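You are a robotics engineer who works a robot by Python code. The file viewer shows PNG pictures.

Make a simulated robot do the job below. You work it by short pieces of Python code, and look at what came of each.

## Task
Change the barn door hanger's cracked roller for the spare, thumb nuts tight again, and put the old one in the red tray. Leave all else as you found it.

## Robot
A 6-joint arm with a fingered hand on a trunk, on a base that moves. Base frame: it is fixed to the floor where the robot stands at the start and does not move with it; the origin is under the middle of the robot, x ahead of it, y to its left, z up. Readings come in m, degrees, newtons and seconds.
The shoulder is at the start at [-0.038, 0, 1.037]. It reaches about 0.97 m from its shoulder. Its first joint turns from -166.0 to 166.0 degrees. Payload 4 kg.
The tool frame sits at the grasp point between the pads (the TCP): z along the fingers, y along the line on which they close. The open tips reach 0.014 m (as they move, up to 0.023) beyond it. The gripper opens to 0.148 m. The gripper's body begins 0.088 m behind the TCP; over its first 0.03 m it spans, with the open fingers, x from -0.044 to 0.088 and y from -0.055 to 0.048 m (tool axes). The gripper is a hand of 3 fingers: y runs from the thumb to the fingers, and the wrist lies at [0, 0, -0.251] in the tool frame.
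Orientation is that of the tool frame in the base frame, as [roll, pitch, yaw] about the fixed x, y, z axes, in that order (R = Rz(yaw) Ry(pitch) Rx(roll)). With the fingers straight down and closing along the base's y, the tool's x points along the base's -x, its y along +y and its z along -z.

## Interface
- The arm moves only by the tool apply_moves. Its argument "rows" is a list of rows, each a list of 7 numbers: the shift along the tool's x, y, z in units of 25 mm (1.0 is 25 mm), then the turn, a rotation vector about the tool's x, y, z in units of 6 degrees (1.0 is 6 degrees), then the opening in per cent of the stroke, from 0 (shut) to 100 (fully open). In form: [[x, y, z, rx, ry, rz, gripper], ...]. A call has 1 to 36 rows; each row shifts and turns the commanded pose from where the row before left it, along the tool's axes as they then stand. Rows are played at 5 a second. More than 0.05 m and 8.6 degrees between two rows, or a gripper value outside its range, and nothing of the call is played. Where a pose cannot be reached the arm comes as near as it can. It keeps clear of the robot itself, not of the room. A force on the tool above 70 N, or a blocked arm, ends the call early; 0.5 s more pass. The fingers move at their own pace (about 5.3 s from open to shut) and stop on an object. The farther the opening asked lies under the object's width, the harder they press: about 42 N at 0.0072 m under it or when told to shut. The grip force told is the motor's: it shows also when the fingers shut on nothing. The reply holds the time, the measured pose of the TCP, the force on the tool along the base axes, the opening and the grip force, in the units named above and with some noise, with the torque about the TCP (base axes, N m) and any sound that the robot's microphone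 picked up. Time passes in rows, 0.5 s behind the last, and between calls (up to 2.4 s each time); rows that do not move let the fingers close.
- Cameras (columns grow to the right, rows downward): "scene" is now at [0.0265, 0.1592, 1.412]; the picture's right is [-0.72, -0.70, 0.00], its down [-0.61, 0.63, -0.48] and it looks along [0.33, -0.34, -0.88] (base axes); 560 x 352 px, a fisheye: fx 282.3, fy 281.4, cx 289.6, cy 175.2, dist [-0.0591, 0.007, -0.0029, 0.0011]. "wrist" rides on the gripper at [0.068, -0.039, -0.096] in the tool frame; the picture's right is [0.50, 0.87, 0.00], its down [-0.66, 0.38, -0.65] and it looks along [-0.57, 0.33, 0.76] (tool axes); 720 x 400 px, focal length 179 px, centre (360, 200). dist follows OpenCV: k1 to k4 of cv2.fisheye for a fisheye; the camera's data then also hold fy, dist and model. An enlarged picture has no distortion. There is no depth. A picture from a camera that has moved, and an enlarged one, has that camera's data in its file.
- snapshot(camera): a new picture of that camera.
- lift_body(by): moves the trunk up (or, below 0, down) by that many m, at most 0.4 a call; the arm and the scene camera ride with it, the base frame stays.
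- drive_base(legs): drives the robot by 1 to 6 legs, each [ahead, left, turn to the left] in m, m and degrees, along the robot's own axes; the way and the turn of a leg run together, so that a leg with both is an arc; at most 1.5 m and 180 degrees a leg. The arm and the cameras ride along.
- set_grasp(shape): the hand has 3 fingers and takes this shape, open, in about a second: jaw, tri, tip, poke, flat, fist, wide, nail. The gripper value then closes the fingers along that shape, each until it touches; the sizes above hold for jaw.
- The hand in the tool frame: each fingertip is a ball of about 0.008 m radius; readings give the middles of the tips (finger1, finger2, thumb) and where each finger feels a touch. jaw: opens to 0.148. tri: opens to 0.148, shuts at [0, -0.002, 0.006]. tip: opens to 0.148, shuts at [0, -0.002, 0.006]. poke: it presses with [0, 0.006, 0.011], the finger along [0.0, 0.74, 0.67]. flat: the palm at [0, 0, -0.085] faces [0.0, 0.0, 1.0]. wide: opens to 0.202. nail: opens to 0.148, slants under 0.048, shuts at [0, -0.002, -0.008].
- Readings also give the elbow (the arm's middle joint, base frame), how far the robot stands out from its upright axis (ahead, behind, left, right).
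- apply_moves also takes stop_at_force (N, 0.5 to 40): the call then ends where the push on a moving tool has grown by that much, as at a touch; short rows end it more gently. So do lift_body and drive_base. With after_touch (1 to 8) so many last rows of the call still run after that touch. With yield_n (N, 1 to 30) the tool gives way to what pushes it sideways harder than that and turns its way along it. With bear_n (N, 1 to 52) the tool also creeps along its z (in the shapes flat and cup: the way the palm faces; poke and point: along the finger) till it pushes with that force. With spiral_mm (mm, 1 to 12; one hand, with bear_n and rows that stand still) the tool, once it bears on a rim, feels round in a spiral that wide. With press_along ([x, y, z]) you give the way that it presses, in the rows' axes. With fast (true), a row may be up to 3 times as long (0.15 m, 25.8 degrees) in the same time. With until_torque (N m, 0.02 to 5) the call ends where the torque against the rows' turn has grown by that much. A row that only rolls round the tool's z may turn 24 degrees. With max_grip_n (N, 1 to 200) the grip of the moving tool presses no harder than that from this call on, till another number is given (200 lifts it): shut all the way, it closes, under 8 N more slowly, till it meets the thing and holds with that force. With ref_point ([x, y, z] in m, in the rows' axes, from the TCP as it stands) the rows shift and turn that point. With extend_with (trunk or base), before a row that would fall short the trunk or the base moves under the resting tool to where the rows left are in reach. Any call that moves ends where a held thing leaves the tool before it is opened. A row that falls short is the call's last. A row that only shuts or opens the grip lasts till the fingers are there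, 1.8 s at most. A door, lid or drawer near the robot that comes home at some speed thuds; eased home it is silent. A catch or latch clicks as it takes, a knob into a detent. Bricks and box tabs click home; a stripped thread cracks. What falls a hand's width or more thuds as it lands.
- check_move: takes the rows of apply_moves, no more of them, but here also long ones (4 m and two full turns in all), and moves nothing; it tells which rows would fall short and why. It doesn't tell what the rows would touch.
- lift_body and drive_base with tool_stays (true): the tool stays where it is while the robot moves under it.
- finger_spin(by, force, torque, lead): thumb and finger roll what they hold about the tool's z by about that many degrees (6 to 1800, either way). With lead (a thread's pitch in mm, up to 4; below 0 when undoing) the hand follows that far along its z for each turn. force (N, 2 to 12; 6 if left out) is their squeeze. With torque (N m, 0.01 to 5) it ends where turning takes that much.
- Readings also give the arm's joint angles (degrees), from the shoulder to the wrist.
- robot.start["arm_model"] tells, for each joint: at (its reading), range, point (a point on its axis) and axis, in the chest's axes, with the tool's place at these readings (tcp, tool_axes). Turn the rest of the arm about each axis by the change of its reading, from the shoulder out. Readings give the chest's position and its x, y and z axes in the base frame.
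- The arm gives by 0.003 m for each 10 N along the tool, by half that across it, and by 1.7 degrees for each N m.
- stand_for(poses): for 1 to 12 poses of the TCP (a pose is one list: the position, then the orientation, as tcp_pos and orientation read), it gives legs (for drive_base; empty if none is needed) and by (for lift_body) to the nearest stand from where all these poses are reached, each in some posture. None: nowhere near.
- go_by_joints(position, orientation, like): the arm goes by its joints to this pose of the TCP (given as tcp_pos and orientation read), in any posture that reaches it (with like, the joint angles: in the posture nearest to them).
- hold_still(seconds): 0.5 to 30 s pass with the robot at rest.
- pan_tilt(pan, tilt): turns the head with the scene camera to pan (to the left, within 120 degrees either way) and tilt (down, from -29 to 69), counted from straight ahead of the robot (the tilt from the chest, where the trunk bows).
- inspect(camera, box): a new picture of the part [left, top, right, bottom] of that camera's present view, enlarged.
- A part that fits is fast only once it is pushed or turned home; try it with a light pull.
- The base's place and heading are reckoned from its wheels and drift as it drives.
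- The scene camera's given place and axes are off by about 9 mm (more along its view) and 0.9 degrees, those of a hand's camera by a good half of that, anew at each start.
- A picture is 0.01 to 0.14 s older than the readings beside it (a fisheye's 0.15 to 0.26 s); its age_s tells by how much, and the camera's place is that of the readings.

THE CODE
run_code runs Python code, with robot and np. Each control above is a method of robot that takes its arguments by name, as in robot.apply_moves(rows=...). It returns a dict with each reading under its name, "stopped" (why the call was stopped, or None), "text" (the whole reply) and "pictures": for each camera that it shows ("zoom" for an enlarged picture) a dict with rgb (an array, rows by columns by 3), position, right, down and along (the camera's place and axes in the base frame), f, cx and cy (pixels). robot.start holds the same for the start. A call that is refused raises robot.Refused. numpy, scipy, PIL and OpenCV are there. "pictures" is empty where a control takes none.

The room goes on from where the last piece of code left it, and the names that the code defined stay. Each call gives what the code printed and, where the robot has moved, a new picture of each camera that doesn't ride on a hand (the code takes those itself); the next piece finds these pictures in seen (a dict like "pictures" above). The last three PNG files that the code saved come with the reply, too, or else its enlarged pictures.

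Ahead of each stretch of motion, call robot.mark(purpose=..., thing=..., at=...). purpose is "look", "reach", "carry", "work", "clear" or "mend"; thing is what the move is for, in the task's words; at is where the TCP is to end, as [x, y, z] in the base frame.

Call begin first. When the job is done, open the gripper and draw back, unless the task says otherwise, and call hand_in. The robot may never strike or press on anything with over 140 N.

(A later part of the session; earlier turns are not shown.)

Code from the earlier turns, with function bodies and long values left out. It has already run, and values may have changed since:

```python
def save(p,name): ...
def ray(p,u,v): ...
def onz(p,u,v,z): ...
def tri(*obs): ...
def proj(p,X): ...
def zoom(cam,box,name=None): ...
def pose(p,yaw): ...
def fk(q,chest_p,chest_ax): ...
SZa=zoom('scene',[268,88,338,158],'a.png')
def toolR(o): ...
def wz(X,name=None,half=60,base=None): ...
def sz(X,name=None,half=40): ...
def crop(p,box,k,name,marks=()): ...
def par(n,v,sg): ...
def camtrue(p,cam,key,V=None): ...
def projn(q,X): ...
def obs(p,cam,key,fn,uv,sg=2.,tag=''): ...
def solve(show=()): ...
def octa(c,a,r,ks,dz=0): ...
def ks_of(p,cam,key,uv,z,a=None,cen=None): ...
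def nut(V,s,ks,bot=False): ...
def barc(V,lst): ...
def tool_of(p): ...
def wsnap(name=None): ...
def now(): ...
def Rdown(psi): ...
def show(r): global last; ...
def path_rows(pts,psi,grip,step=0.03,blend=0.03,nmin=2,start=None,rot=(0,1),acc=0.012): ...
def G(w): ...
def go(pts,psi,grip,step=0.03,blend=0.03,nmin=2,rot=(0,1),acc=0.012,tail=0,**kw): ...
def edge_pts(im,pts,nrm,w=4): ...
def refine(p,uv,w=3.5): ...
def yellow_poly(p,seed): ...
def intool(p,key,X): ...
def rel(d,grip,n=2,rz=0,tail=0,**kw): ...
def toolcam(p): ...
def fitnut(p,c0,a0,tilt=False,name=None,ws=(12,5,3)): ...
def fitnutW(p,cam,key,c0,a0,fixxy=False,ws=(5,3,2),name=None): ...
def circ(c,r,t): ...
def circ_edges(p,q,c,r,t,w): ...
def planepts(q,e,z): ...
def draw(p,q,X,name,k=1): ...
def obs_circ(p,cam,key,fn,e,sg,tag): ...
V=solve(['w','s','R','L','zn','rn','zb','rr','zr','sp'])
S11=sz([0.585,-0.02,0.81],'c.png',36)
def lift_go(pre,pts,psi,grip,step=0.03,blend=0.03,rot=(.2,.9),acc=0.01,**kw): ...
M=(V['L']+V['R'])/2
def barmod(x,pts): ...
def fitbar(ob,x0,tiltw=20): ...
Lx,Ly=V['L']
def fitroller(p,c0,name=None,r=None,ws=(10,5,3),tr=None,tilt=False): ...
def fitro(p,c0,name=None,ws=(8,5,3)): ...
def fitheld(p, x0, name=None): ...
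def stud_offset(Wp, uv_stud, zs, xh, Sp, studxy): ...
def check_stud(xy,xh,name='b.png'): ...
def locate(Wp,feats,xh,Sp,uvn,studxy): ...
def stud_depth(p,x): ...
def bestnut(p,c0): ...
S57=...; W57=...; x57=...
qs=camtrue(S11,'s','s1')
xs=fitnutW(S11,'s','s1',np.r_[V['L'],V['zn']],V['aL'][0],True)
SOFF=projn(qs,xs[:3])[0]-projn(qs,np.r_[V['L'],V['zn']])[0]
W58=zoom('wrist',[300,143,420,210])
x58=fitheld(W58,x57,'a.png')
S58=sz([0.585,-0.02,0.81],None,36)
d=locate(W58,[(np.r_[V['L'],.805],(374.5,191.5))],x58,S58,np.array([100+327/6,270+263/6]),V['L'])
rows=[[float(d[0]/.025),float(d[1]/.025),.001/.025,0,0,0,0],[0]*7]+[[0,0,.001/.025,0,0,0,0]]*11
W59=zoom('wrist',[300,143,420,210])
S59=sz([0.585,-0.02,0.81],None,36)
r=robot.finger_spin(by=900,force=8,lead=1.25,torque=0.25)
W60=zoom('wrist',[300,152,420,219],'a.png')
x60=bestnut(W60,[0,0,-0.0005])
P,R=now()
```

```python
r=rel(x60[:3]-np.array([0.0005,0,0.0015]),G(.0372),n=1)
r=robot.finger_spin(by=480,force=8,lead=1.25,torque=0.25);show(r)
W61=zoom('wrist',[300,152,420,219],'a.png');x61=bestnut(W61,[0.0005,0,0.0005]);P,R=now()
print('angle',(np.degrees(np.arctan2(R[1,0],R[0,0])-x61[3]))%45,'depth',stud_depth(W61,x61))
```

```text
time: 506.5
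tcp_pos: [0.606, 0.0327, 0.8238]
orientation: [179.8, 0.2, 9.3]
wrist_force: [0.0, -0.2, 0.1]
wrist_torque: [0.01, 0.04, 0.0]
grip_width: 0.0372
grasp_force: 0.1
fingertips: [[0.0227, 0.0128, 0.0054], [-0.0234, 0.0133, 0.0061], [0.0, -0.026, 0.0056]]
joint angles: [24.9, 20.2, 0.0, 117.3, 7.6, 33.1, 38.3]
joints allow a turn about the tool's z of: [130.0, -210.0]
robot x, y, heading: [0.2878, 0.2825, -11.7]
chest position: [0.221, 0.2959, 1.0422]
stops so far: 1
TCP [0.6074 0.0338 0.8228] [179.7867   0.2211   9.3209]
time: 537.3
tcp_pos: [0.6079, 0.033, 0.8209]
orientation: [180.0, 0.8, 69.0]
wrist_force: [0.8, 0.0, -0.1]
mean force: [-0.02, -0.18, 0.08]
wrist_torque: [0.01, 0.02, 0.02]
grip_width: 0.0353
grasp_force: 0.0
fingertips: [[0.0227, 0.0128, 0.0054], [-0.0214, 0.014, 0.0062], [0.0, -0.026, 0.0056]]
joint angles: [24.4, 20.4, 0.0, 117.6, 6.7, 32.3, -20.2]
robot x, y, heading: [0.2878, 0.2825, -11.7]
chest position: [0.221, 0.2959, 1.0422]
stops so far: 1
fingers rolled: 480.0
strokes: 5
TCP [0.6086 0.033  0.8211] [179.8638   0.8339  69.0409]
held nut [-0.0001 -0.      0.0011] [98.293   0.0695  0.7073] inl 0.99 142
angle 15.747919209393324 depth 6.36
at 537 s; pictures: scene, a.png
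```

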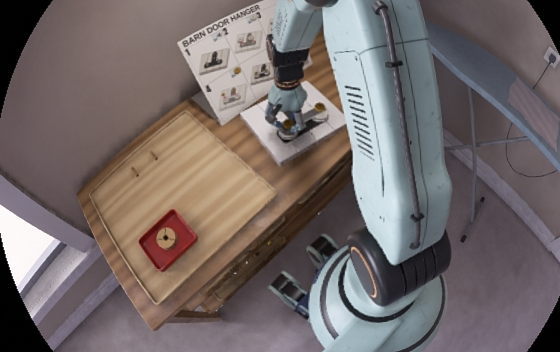

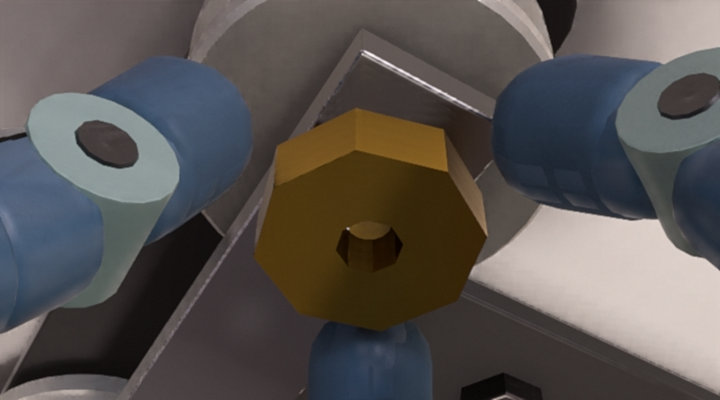

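```python
r=rel([0,0,0],0,n=2,max_grip_n=30)
rows=[[0,0,0.00003/.025,0,0,8/6,0]]*10+[[0,0,0,0,0,4/6,0]]*26
r=robot.apply_moves(rows=rows,until_torque=0.55);show(r)
W62=zoom('wrist',[300,152,420,219],'a.png');x62=bestnut(W62,[0,0.001,0.001]);P,R=now()
print('angle',(np.degrees(np.arctan2(R[1,0],R[0,0])-x62[3]))%45,'depth',stud_depth(W62,x62))
```

```text
time: 538.5
tcp_pos: [0.6069, 0.0345, 0.8191]
orientation: [180.0, 0.8, 69.0]
wrist_force: [-0.8, -1.0, -0.6]
mean force: [-0.57, -0.24, 0.19]
wrist_torque: [-0.01, 0.05, 0.05]
grip_width: 0.0245
grasp_force: 21.2
fingertips: [[0.0158, 0.0096, 0.0051], [-0.0166, 0.0085, 0.0054], [-0.0002, -0.0189, 0.0048]]
touch: [[0.012, 0.0065, 0.0057], [-0.0124, 0.0081, 0.004], [0.0008, -0.0135, 0.0048]]
joint angles: [24.5, 20.5, 0.0, 117.6, 6.7, 32.2, -20.3]
joints allow a turn about the tool's z of: [190.0, -150.0]
robot x, y, heading: [0.2877, 0.2825, -11.7]
chest position: [0.2209, 0.2958, 1.0421]
stops so far: 1
TCP [0.6082 0.0342 0.8196] [179.9212   0.8461  68.9763]
time: 547.0
tcp_pos: [0.6076, 0.0312, 0.8188]
orientation: [-179.9, -0.7, -106.8]
wrist_force: [-1.2, -1.3, 0.5]
wrist_torque: [0.13, 0.03, 0.44]
grip_width: 0.0237
grasp_force: 30.3
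fingertips: [[0.0171, 0.0041, 0.0038], [-0.0147, 0.0141, 0.005], [0.0001, -0.0174, 0.0049]]
touch: [[0.0121, 0.003, 0.0037], [-0.0125, 0.0108, 0.0059], [0.0002, -0.0133, 0.0046]]
joint angles: [24.7, 20.8, 0.0, 117.2, 7.1, 32.3, 154.8]
joints allow a turn about the tool's z of: [10.0, -330.0]
robot x, y, heading: [0.2878, 0.2826, -11.7]
chest position: [0.2209, 0.2957, 1.0422]
stops so far: 1
stopped in row 35: the torque grew by the amount asked; the commanded pose is now the measured one
TCP [0.6088 0.0305 0.8188] [-179.9432   -0.5601 -106.7268]
held nut [-0.0014  0.0014 -0.    ] [110.4157  -0.1091  -0.7757] inl 0.98 90
angle 7.857489757596824 depth 5.66
at 547 s; pictures: scene, a.png
```

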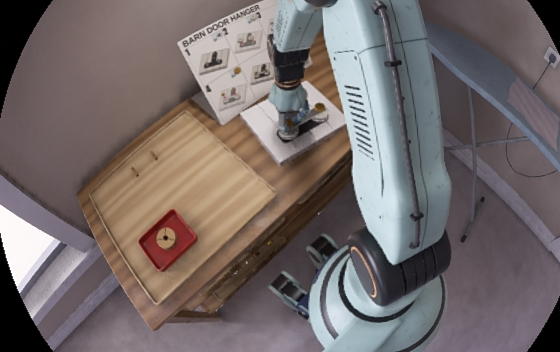

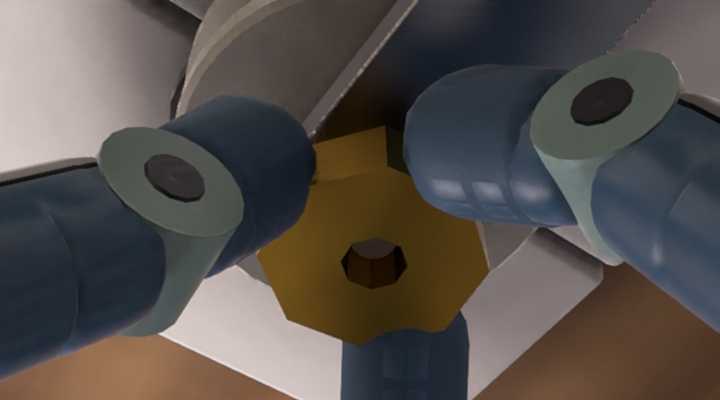

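```python
robot.mark(purpose='clear',thing='left thumb nut',at=[Lx,Ly,0.82])
r=rel([0,0,0],G(.044),n=1)
for i in range(3):
    W63=zoom('wrist',[300,152,420,219],'a.png')
    x63=bestnut(W63,[0.0,0.001,0.0]) if i==0 else fitheld(W63,x63)
    P,R=now();print('angle',(np.degrees(np.arctan2(R[1,0],R[0,0])-x63[3]))%45,'depth',stud_depth(W63,x63))
```

```text
time: 548.0
tcp_pos: [0.6083, 0.0327, 0.8198]
orientation: [-180.0, -0.8, -107.5]
wrist_force: [0.3, -1.0, -0.9]
mean force: [-0.42, -0.95, -0.22]
wrist_torque: [-0.03, 0.04, -0.01]
grip_width: 0.0446
grasp_force: 0.0
fingertips: [[0.0257, 0.0141, 0.0059], [-0.026, 0.0157, 0.005], [-0.0012, -0.0292, 0.0059]]
joint angles: [24.5, 20.6, 0.0, 117.5, 6.8, 32.1, 156.1]
joints allow a turn about the tool's z of: [10.0, -330.0]
robot x, y, heading: [0.2878, 0.2825, -11.7]
chest position: [0.221, 0.2959, 1.0422]
stops so far: 1
TCP [0.6077 0.0317 0.8184] [-179.8378   -0.7959 -107.5257]
held nut [-0.0001  0.0009  0.0002] [108.5191  -0.1111  -1.1094] inl 0.99 151
angle 8.955202372605868 depth 5.78
held nut [-0.0001  0.0009  0.0002] [108.5218  -0.1347  -1.0956] inl 0.99 151
angle 8.95245790068995 depth 5.78
held nut [-0.0001  0.0009  0.0002] [108.5144  -0.1115  -1.1066] inl 0.99 151
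angle 8.959893992116633 depth 5.78
at 548 s; pictures: scene, a.png
```

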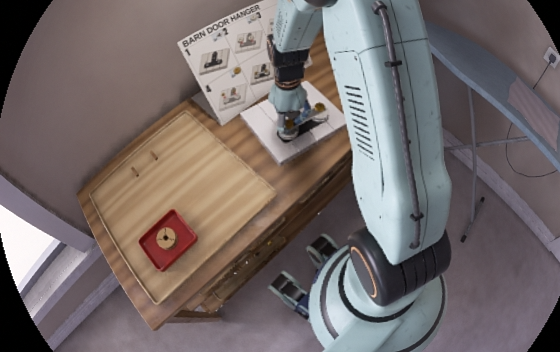

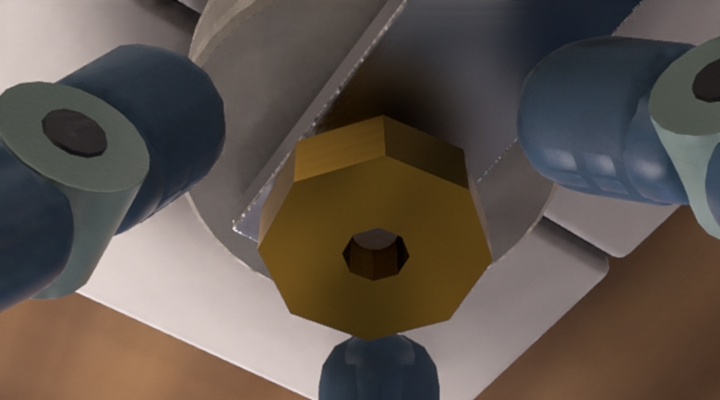

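```python
robot.mark(purpose='clear',thing='barn door hanger',at=[0.50,-0.07,0.965])
P,R=now()
r=go([(P[0],P[1],0.90),(0.50,-0.07,0.965)],-107.5,lambda u:G(.045) if u<.35 else 100,blend=0.04,nmin=14,acc=0.008,tail=1)
F1=zoom('scene',[268,88,338,158],'a.png');F2=zoom('scene',[80,105,285,310],'b.png')
F3=wz(np.r_[M,.80],'c.png',half=100,base=camtrue(wsnap(),'w',None))
for p in (SZa,F1):
    for k in 'RL': fitnutW(p,'s','s1',np.r_[V[k],V['zn']],None,True)
```

```text
15 rows
time: 551.3
tcp_pos: [0.4988, -0.0703, 0.9668]
orientation: [179.9, 0.1, -107.5]
wrist_force: [0.0, 0.1, -0.7]
wrist_torque: [0.01, -0.01, -0.01]
grip_width: 0.1472
grasp_force: 0.0
fingertips: [[0.0705, 0.0407, 0.006], [-0.0703, 0.0415, 0.0062], [0.0001, -0.0832, 0.0063]]
joint angles: [47.5, 7.9, 0.0, 110.5, 9.5, 54.9, 133.4]
joints allow a turn about the tool's z of: [40.0, -300.0]
robot x, y, heading: [0.2878, 0.2825, -11.7]
chest position: [0.2209, 0.296, 1.0422]
stops so far: 1
TCP [ 0.4996 -0.0695  0.9662] [ 179.8795    0.1256 -107.5552]
nut top [ 0.5678 -0.0687  0.8192] 23.5 cost 0.17
nut top [0.6078 0.0333 0.8193] 23.0 cost 0.51
nut top [ 0.5677 -0.0687  0.8189] 38.5 cost 0.48
nut top [0.6079 0.0333 0.819 ] 8.8 cost 0.38
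at 551 s; pictures: scene, a.png, b.png, c.png
```

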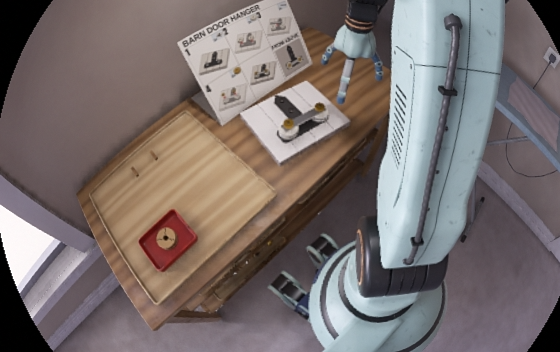

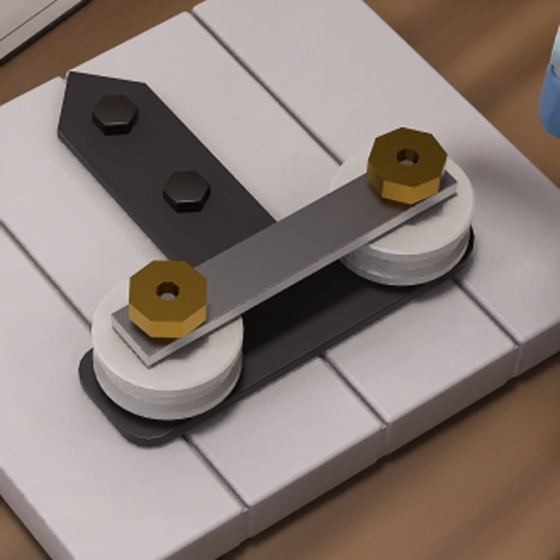

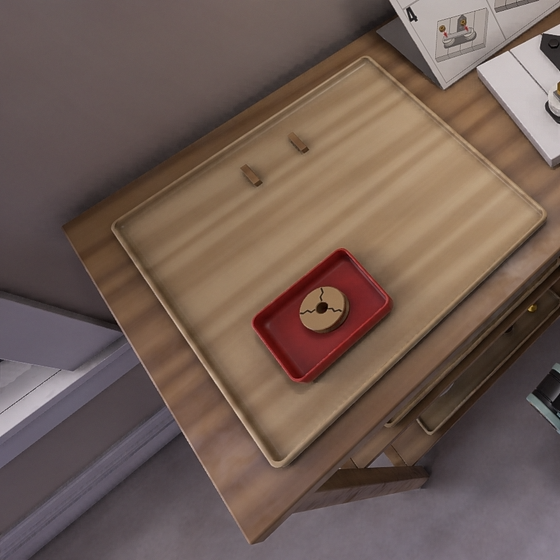

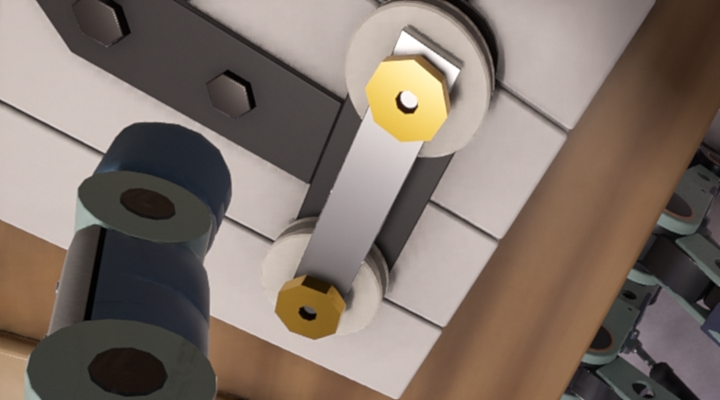

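Request:
hand_in()

```text
Handed in.
```

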